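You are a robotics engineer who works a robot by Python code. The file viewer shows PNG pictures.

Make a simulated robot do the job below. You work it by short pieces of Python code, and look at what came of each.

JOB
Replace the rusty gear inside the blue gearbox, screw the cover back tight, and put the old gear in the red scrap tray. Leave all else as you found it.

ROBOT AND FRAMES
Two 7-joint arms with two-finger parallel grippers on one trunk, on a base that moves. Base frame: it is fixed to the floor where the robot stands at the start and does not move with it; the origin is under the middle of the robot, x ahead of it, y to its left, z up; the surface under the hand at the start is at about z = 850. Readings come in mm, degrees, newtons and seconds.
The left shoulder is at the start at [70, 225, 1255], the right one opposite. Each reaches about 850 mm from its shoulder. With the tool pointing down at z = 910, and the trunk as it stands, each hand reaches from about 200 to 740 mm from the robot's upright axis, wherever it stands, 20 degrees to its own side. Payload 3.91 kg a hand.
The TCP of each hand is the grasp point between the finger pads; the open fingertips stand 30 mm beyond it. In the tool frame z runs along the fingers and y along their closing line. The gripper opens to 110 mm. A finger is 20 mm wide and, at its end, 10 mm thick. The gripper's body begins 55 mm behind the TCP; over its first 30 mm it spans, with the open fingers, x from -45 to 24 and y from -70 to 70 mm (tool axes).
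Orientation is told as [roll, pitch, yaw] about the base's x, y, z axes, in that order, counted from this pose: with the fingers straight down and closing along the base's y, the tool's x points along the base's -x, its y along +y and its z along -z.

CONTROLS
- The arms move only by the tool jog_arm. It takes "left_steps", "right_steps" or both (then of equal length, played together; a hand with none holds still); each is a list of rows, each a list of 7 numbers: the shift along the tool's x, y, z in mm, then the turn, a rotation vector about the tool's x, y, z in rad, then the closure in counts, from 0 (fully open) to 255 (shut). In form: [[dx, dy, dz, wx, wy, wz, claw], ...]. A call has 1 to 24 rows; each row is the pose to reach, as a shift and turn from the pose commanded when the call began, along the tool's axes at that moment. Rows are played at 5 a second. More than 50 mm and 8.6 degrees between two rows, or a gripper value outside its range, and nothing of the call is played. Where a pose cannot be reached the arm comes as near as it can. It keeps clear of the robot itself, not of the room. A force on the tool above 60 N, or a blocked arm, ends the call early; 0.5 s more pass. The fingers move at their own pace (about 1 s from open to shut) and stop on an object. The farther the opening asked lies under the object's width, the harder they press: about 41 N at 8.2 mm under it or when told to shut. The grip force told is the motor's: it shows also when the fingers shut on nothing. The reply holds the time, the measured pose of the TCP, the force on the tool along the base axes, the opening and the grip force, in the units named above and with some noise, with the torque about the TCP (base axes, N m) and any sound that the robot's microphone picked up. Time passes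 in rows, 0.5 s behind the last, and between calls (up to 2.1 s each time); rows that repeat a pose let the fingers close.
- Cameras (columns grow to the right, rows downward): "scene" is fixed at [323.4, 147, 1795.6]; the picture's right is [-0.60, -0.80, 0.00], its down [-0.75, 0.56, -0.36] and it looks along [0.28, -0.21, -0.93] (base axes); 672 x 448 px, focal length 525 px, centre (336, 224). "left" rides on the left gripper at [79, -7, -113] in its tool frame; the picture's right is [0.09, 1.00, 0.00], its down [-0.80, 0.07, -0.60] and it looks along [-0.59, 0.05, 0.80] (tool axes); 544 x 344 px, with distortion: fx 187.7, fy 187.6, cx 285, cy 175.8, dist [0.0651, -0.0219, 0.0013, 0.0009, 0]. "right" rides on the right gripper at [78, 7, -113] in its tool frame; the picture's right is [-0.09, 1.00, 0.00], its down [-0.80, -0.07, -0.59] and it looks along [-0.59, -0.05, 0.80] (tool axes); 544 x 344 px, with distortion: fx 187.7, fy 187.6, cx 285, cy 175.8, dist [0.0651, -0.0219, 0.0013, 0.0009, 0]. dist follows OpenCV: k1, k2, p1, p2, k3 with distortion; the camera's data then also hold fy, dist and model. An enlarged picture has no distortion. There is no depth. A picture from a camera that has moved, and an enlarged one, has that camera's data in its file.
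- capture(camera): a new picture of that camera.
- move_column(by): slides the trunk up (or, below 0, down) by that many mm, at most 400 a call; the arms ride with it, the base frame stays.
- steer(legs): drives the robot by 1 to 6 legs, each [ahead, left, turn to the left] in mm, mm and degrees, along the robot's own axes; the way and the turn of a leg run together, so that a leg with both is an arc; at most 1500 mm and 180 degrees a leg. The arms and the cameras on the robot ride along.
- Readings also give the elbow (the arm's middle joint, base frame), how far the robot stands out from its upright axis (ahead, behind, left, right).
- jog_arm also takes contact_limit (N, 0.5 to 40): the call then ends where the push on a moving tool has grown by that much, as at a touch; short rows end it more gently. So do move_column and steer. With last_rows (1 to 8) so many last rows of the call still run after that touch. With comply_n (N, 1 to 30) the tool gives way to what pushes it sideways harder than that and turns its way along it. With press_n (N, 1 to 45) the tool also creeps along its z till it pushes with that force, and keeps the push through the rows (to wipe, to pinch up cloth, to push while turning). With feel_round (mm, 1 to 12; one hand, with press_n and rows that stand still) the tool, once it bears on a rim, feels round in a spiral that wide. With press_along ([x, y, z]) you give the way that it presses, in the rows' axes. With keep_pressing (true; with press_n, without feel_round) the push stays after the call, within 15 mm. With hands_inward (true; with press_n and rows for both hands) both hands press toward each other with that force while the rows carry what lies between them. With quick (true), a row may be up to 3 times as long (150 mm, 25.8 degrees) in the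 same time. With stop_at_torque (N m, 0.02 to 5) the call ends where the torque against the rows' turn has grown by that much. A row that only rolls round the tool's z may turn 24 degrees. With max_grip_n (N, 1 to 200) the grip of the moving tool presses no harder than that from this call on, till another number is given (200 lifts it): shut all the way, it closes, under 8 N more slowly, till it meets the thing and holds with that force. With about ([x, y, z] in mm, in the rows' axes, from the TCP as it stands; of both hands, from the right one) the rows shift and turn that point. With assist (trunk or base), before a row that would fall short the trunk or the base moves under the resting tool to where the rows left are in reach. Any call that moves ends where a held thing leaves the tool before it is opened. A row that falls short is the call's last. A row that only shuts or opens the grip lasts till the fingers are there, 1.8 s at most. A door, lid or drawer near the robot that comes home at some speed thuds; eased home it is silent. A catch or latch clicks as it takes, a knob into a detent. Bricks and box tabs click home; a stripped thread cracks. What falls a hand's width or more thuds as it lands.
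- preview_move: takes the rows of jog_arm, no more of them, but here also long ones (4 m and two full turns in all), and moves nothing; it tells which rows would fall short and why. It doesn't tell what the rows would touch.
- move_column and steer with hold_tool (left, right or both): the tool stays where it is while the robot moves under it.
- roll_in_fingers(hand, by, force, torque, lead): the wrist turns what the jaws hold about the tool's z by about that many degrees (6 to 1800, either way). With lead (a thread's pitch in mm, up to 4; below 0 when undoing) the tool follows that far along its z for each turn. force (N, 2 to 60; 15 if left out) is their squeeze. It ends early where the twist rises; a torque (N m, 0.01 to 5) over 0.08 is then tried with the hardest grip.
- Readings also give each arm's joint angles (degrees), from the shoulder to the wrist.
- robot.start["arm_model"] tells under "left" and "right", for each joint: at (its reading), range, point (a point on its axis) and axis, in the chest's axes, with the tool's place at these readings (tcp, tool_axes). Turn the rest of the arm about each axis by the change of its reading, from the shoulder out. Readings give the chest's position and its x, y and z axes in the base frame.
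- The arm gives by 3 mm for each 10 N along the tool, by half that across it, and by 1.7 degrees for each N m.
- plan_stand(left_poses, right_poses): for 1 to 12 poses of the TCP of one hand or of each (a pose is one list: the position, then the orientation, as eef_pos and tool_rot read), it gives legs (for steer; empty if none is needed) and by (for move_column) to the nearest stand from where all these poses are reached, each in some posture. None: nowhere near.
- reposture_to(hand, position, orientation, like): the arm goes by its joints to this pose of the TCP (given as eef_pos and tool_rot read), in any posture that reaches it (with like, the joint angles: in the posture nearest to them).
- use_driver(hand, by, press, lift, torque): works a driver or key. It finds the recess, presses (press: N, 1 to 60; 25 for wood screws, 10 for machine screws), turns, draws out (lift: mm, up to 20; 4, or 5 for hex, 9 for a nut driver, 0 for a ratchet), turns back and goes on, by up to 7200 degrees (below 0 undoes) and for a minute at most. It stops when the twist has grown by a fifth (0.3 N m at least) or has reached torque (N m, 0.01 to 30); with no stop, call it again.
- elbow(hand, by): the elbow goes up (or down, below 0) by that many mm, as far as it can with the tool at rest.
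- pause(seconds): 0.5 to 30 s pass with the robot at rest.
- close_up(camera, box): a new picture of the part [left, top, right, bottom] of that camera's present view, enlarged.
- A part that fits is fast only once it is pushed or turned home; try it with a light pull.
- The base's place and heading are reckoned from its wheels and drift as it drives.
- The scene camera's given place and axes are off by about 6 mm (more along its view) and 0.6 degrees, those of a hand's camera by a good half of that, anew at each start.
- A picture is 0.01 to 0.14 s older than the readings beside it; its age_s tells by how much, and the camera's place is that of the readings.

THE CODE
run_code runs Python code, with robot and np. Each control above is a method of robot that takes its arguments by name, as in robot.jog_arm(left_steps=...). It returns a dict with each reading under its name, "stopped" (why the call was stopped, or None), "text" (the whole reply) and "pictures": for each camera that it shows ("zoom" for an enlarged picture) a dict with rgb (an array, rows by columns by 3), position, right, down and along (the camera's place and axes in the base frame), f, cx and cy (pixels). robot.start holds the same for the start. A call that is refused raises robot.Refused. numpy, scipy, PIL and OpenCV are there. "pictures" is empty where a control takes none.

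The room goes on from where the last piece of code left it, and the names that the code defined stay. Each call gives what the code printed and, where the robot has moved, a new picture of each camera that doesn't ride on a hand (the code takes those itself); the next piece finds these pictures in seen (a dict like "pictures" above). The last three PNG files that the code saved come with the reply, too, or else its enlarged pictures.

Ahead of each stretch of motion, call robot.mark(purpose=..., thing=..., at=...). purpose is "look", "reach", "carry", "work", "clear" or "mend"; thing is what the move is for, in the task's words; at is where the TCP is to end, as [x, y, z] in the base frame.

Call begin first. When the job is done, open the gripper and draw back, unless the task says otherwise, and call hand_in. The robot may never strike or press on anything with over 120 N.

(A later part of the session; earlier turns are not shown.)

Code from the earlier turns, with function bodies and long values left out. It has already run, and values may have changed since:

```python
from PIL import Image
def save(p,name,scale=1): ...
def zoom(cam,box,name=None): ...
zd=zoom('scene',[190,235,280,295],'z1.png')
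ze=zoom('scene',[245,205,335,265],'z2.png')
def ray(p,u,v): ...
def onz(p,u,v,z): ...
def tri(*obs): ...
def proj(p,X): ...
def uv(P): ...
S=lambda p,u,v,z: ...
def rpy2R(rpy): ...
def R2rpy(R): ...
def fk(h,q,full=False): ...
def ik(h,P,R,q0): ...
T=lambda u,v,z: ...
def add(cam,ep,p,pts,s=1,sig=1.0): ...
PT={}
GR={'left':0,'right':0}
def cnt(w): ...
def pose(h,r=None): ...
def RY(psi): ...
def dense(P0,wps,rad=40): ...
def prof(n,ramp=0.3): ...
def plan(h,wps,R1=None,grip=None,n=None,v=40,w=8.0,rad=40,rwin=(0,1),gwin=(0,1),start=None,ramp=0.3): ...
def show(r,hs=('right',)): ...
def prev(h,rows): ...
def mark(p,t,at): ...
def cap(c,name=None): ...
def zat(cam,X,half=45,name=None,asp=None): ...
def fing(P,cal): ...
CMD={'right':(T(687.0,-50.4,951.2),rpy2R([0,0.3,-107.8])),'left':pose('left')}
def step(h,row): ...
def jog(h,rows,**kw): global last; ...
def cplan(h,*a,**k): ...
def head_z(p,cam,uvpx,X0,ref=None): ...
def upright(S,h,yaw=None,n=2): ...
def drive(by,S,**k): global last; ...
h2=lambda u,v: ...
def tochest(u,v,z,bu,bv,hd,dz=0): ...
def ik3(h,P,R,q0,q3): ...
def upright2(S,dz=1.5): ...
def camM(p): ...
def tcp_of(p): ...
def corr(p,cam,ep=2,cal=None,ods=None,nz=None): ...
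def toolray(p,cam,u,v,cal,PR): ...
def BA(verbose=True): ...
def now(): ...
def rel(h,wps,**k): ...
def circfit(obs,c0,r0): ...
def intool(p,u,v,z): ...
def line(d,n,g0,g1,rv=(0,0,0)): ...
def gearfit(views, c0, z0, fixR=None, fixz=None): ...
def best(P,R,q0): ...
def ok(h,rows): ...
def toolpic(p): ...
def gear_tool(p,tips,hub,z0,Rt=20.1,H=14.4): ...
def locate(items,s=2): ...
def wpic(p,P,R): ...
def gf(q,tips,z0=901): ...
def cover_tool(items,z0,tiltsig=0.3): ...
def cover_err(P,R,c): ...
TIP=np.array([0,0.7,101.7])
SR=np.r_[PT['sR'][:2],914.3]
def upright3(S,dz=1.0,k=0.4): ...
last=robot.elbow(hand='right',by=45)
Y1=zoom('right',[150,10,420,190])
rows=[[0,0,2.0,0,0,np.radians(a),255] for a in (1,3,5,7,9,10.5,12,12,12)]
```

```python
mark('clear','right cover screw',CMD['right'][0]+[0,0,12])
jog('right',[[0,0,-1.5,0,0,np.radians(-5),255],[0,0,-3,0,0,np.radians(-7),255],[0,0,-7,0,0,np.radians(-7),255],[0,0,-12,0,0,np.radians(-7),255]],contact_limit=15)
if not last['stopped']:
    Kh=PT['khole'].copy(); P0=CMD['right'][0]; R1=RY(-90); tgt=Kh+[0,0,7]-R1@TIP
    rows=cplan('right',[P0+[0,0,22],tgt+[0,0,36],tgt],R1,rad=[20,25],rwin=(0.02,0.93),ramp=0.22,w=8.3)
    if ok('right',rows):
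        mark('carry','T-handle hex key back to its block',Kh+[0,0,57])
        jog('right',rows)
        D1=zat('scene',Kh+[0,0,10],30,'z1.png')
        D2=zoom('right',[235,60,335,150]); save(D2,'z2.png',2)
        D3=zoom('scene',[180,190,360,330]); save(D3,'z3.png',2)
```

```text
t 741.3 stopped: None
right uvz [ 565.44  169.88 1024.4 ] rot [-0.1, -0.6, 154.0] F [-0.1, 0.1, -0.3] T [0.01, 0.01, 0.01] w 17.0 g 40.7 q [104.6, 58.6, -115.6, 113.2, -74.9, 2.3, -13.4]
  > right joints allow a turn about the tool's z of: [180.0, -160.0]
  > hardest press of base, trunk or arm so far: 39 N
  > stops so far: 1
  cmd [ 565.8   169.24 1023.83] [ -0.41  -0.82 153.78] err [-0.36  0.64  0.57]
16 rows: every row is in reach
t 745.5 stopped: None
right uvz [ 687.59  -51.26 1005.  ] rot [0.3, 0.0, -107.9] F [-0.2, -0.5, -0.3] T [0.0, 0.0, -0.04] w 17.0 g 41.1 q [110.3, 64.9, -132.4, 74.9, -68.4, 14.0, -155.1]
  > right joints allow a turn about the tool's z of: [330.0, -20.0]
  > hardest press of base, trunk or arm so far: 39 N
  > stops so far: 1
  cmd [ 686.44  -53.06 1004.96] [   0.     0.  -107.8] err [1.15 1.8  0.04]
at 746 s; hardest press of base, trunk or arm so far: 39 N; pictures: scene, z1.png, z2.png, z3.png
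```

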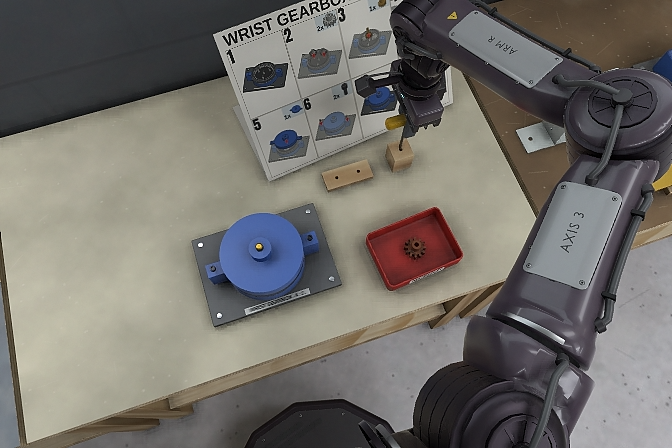

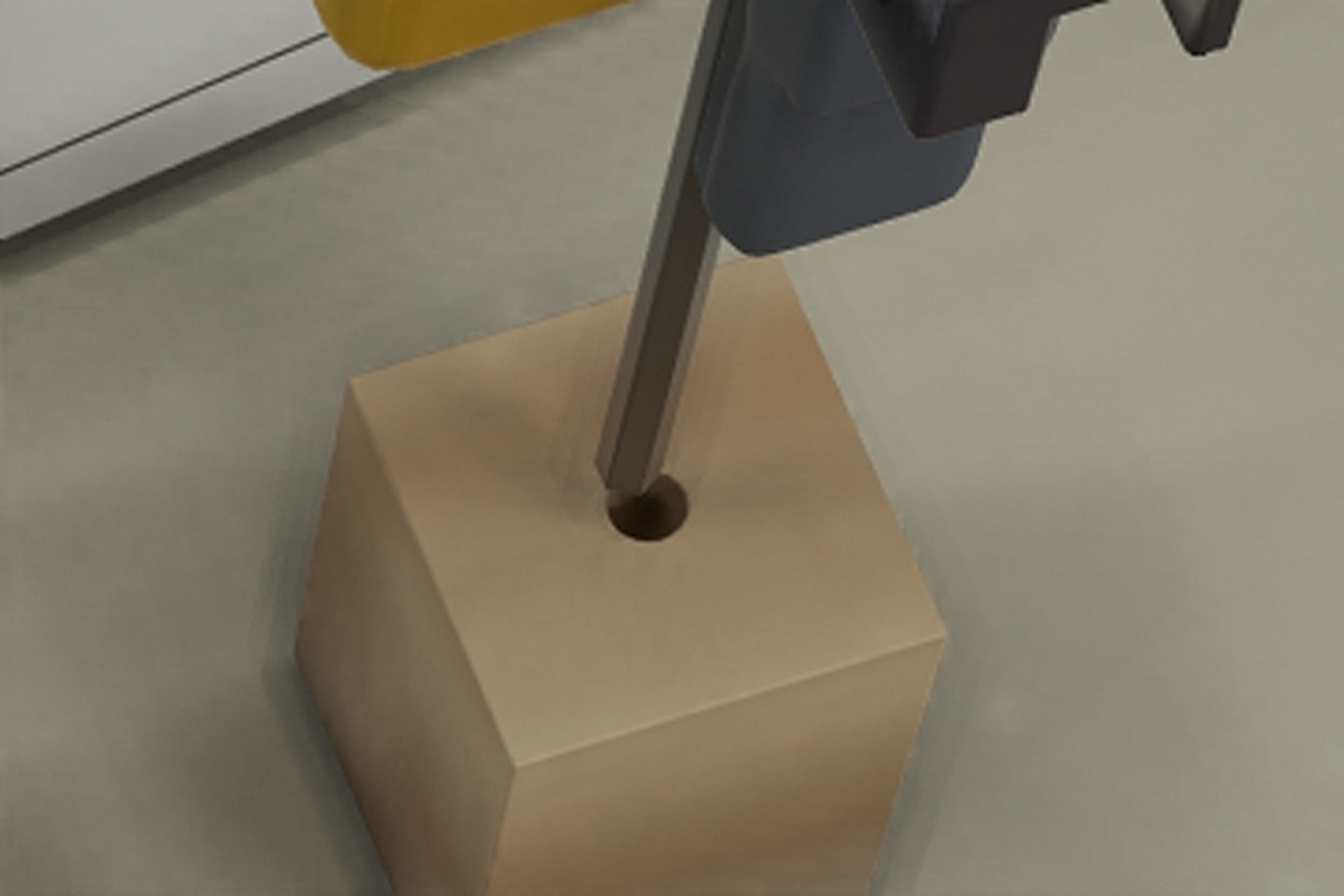

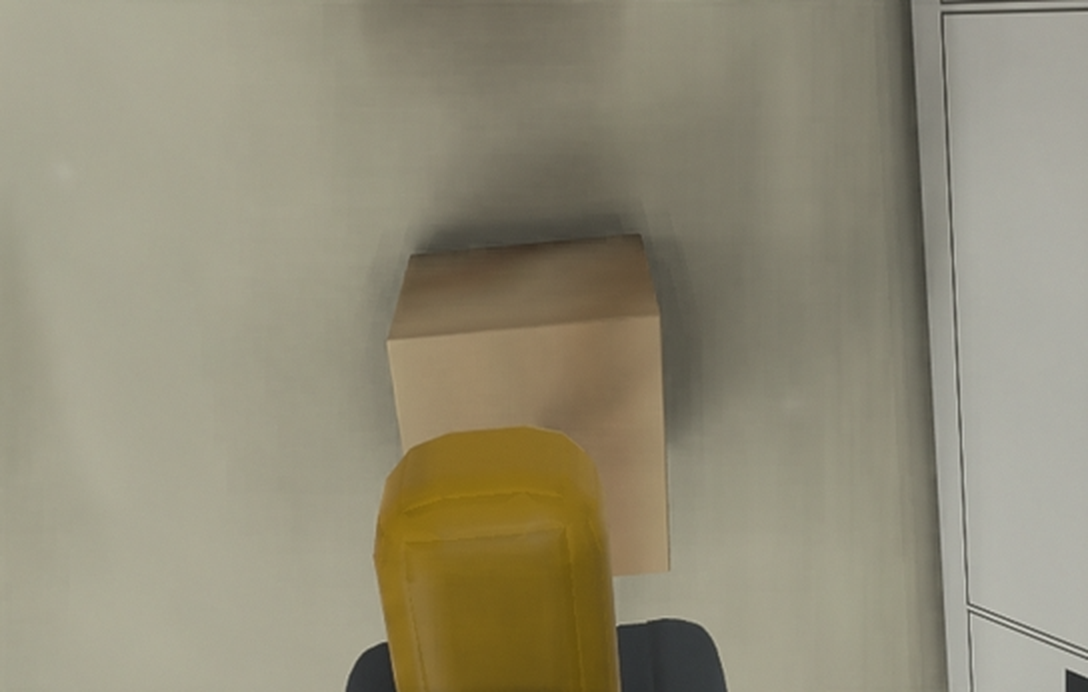

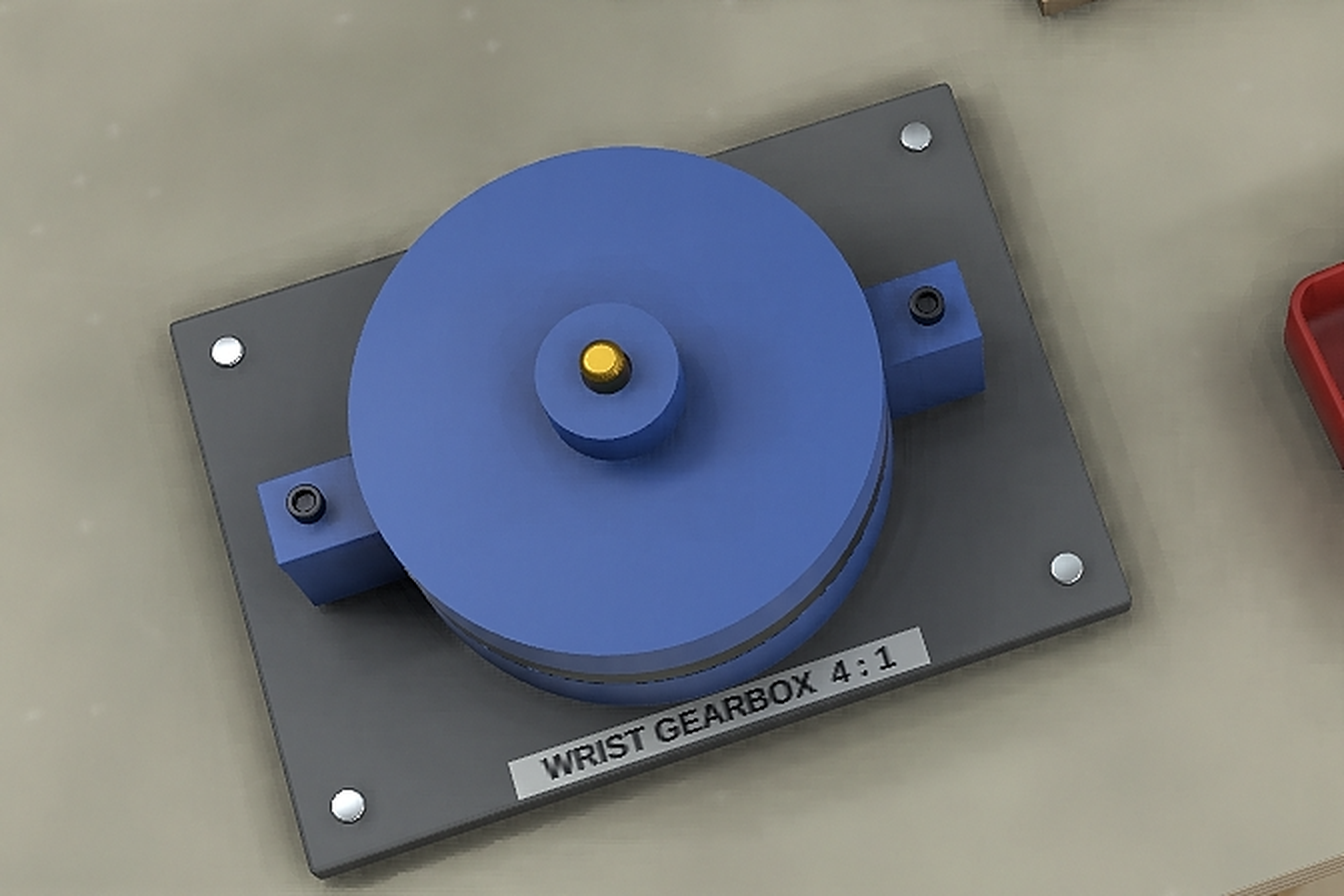

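```python
Py,Ry=locate([(D2,dict(kNL=(388,340),kFL=(659,316),kFR=(670,571),kNLb=(411,255),kFLb=(641,234)))]); e2=Py+Ry@TIP-Kh; print(uv(e2),R2rpy(Ry))
qs=corr(D1,'scene'); hh=onz(qs,*h2(648,506),Kh[2])
for h in (e2[2]-1,e2[2],e2[2]+1): print(uv(onz(qs,*h2(628,465),Kh[2]+h)-hh))
```

```text
corr [-0.13 -0.39 -1.28] [0.01 0.03 0.02] rms 0.29
[0.77 0.18 6.1 ] [   0.35   -0.06 -107.88]
[1.83 1.79 5.1 ]
[1.35 2.1  6.1 ]
[0.87 2.42 7.1 ]
at 746 s; hardest press of base, trunk or arm so far: 39 N; pictures: none, as the robot has not moved
```

```python
P,R=CMD['right']
rows=[list(R.T@T(*w))+[0,0,0,255] for w in [(-1.3,-2.0,-1),(-1.3,-2.0,-3),(-1.3,-2.0,-6),(-1.3,-2.0,-10),(-1.3,-1.9,-20),(-1.3,-1.7,-32),(-1.3,-1.5,-44),(-1.3,-1.4,-50),(-1.3,-1.4,-53),(-1.3,-1.4,-55)]]
mark('carry','T-handle hex key into its block',Kh+[0,0,57])
jog('right',rows,contact_limit=7)
P,R=now(); print(uv(P),R2rpy(R))
D1=zat('scene',Kh+[0,0,10],40,'z1.png')
```

```text
t 749.1 stopped: stopped in row 10 (right hand): the force on the tool changed by as much as was asked; the commanded pose now lies on the row's line, as far along as the tool got
right uvz [686.03 -54.6  953.9 ] rot [0.3, 0.0, -107.9] F [0.3, -0.4, 1.4] T [-0.02, -0.03, -0.01] w 17.0 g 40.9 q [101.5, 63.3, -130.7, 71.8, -61.8, 13.8, -154.6]
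  > right joints allow a turn about the tool's z of: [340.0, -20.0]
  > hardest press of base, trunk or arm so far: 39 N
  > stops so far: 1
  > stopped in row 10 (right hand): the force on the tool changed by as much as was asked; the commanded pose now lies on the row's line, as far along as the tool got
  cmd [686.03 -54.6  953.9 ] [   0.3    0.  -107.9] err [0. 0. 0.]
[686.41 -53.48 953.78] [   0.32   -0.01 -107.94]
at 749 s; hardest press of base, trunk or arm so far: 39 N; pictures: scene, z1.png
```

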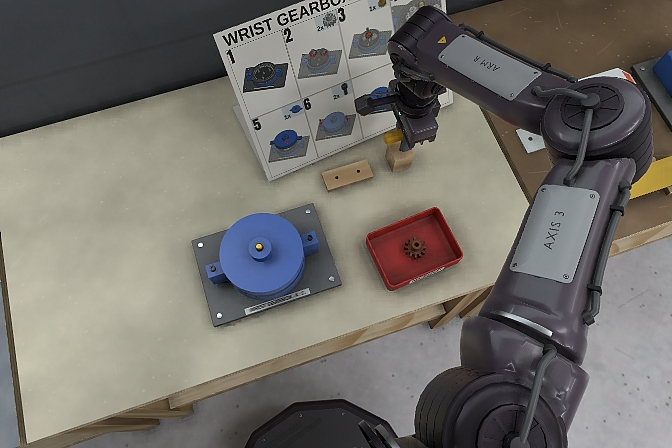

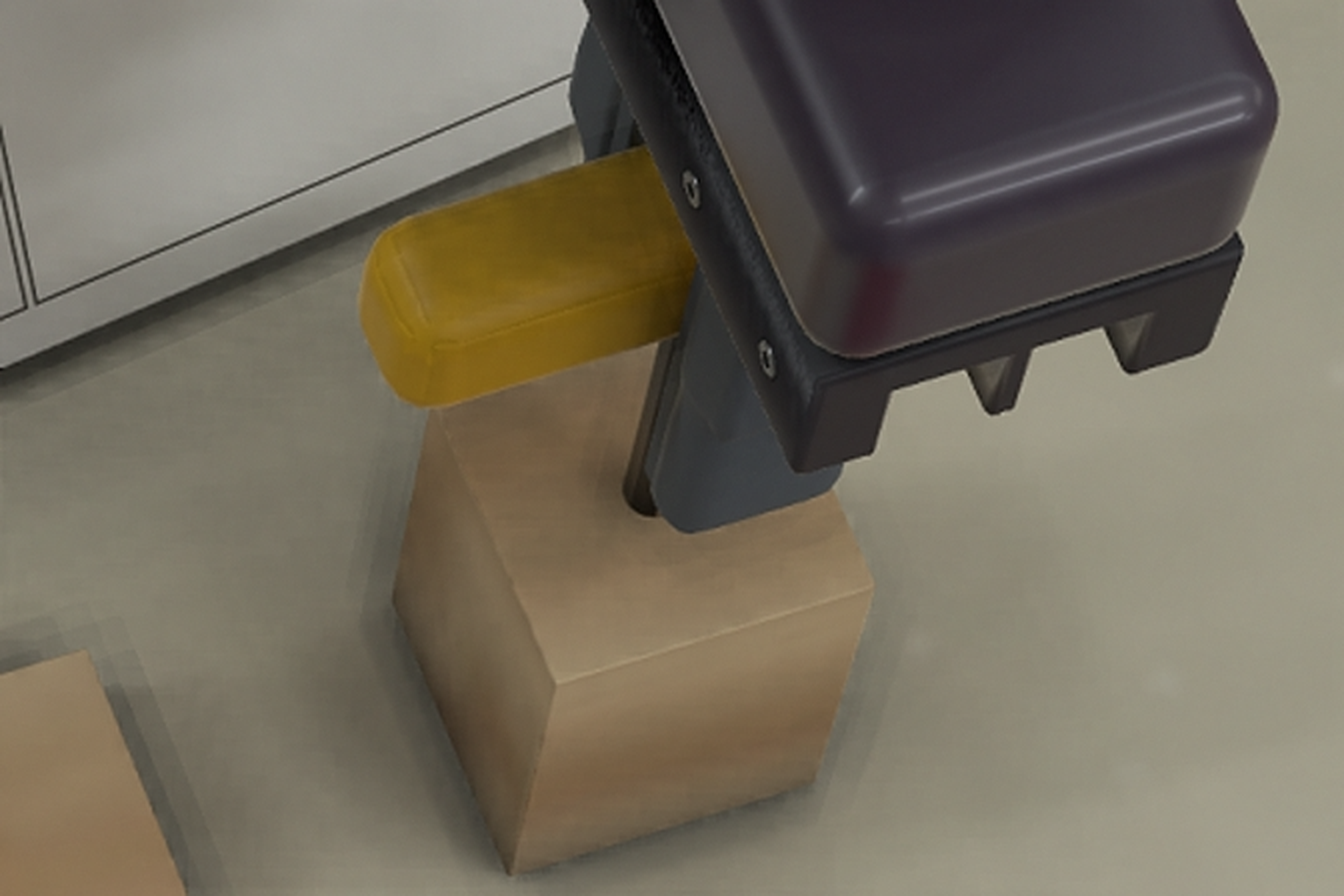

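```python
CMD['right']=now(); P0=CMD['right'][0]; tgt=T(630,-20,1075)
GR['right']=cnt(44)
rows=cplan('right',[P0+[0,0,85],tgt],None,0,rad=35,gwin=(0.3,0.9),v=30)
rows=np.vstack([[0,0,0,0,0,0,cnt(44)],rows])
if ok('right',rows):
    mark('clear','T-handle hex key',tgt)
    jog('right',rows)
Z1=zoom('scene',[180,190,360,330]); save(Z1,'z1.png',1.5)
Z2=zoom('scene',[310,100,510,300]); save(Z2,'z2.png',1.5)
pr=cap('right','r.png')
ze2=zoom('scene',[245,205,335,265]); zd2=zoom('scene',[190,235,280,295])
```

```text
8 rows: every row is in reach
t 751.7 stopped: None
right uvz [ 630.09  -20.36 1074.6 ] rot [0.5, -0.2, -107.7] F [-0.3, 0.6, 1.0] T [0.0, -0.01, -0.01] w 109.5 g 0.0 q [123.5, 75.6, -127.4, 94.5, -84.2, 7.1, -148.2]
  > right joints allow a turn about the tool's z of: [320.0, -20.0]
  > hardest press of base, trunk or arm so far: 39 N
  > stops so far: 1
  cmd [ 630.  -20. 1075.] [   0.32   -0.01 -107.94] err [ 0.09 -0.36 -0.4 ]
at 752 s; hardest press of base, trunk or arm so far: 39 N; pictures: scene, z1.png, z2.png, r.png
```

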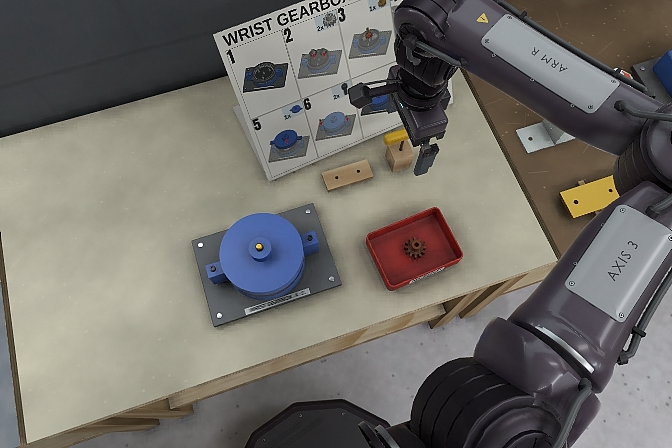

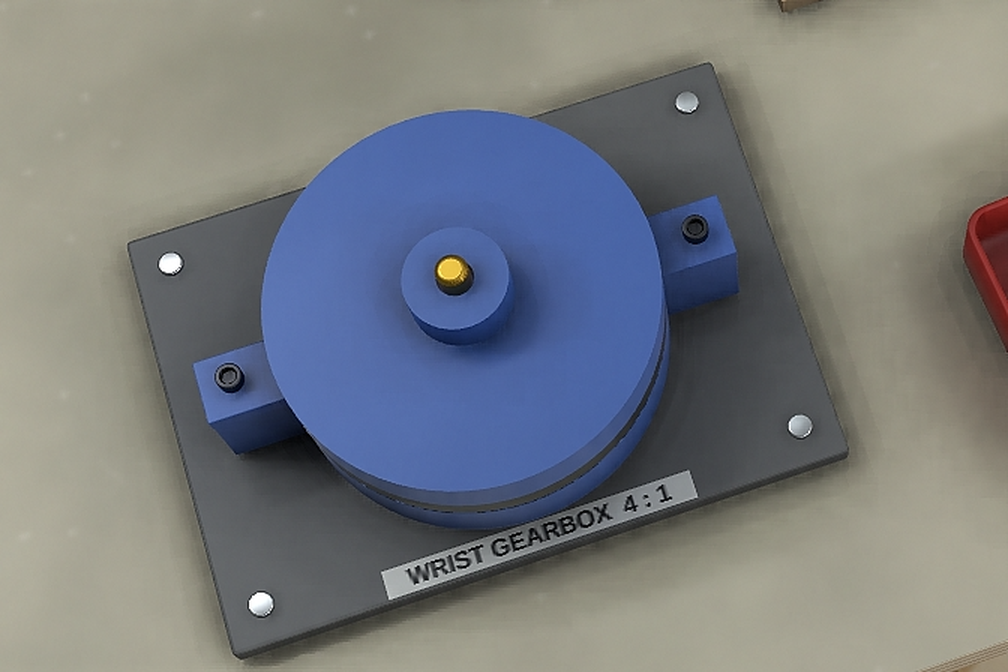

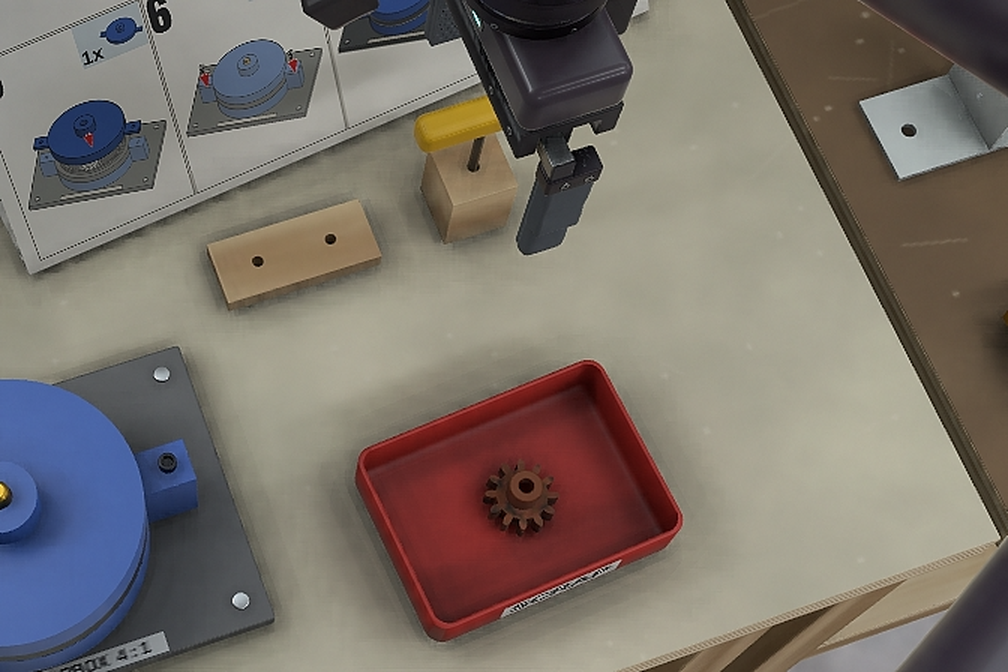

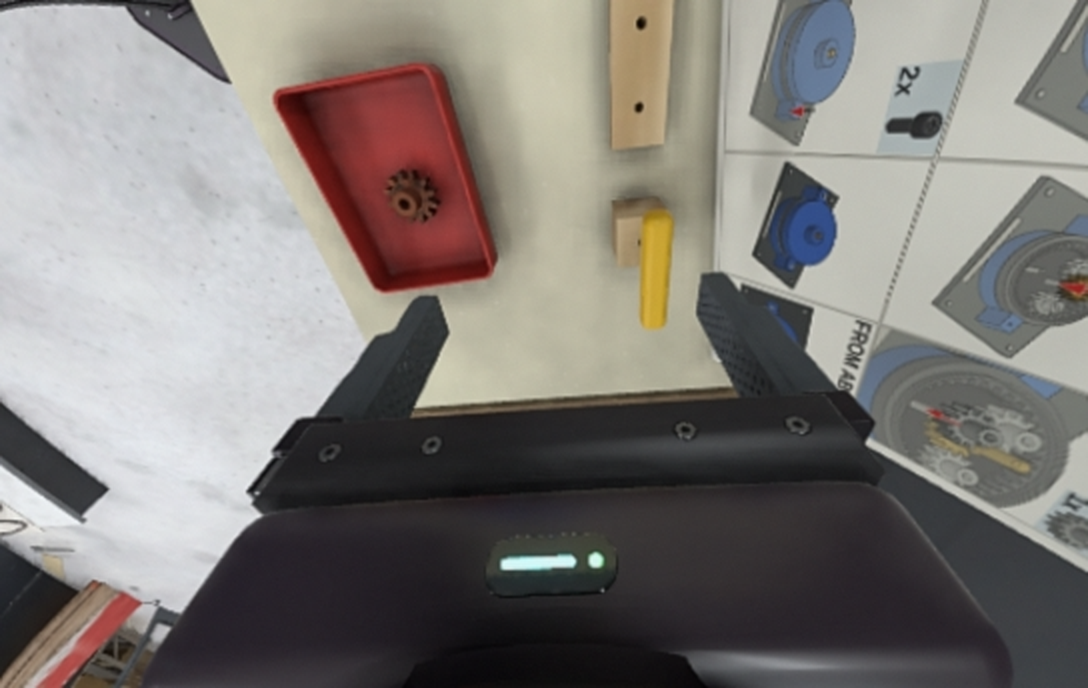

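```python
def pair(a,b,box):
    ims=[Image.fromarray(p['rgb']).crop(box).resize((480,480),Image.LANCZOS) for p in (a,b)]
    o=Image.new('RGB',(960,480)); o.paste(ims[0],(0,0)); o.paste(ims[1],(480,0)); return o
o=Image.new('RGB',(960,960)); o.paste(pair(zd,zd2,(90,170,270,350)),(0,0)); o.paste(pair(ze,ze2,(395,165,575,345)),(0,480)); o.save('z1.png')
```

```text
at 752 s; hardest press of base, trunk or arm so far: 39 N; pictures: z1.png
```

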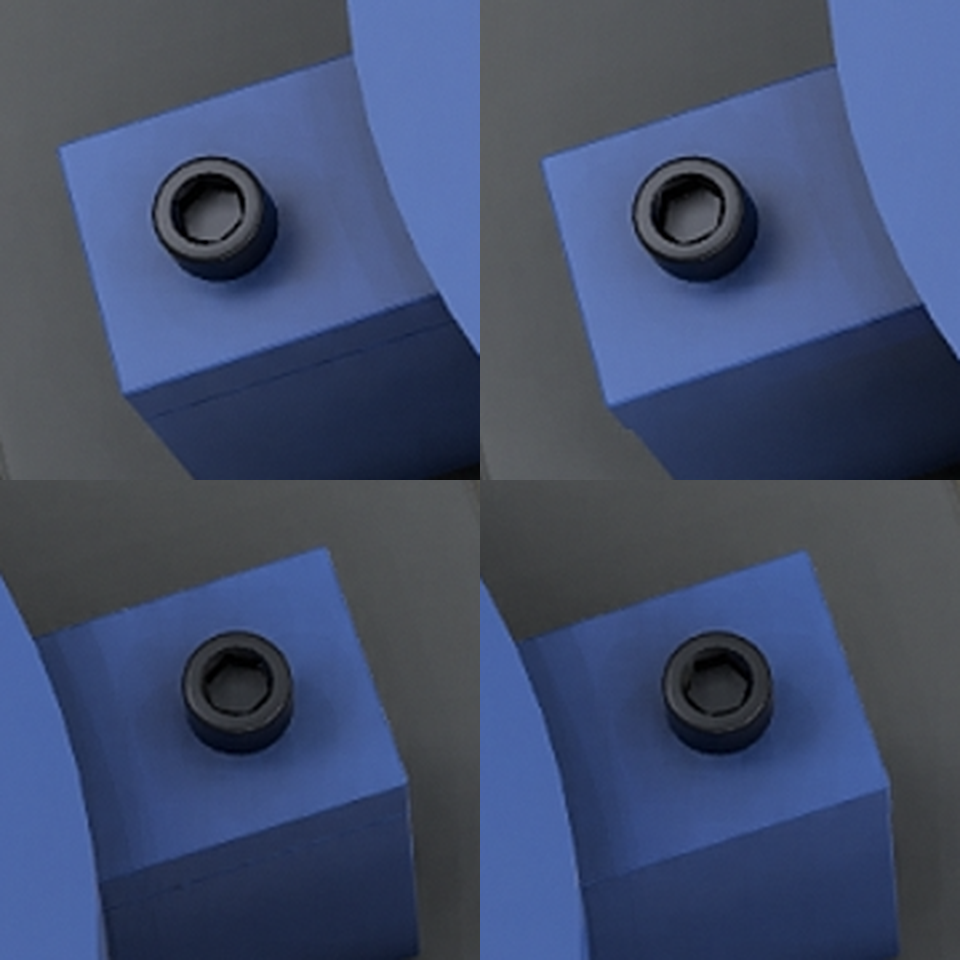

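Request:
hand_in()

```text
Handed in.
```

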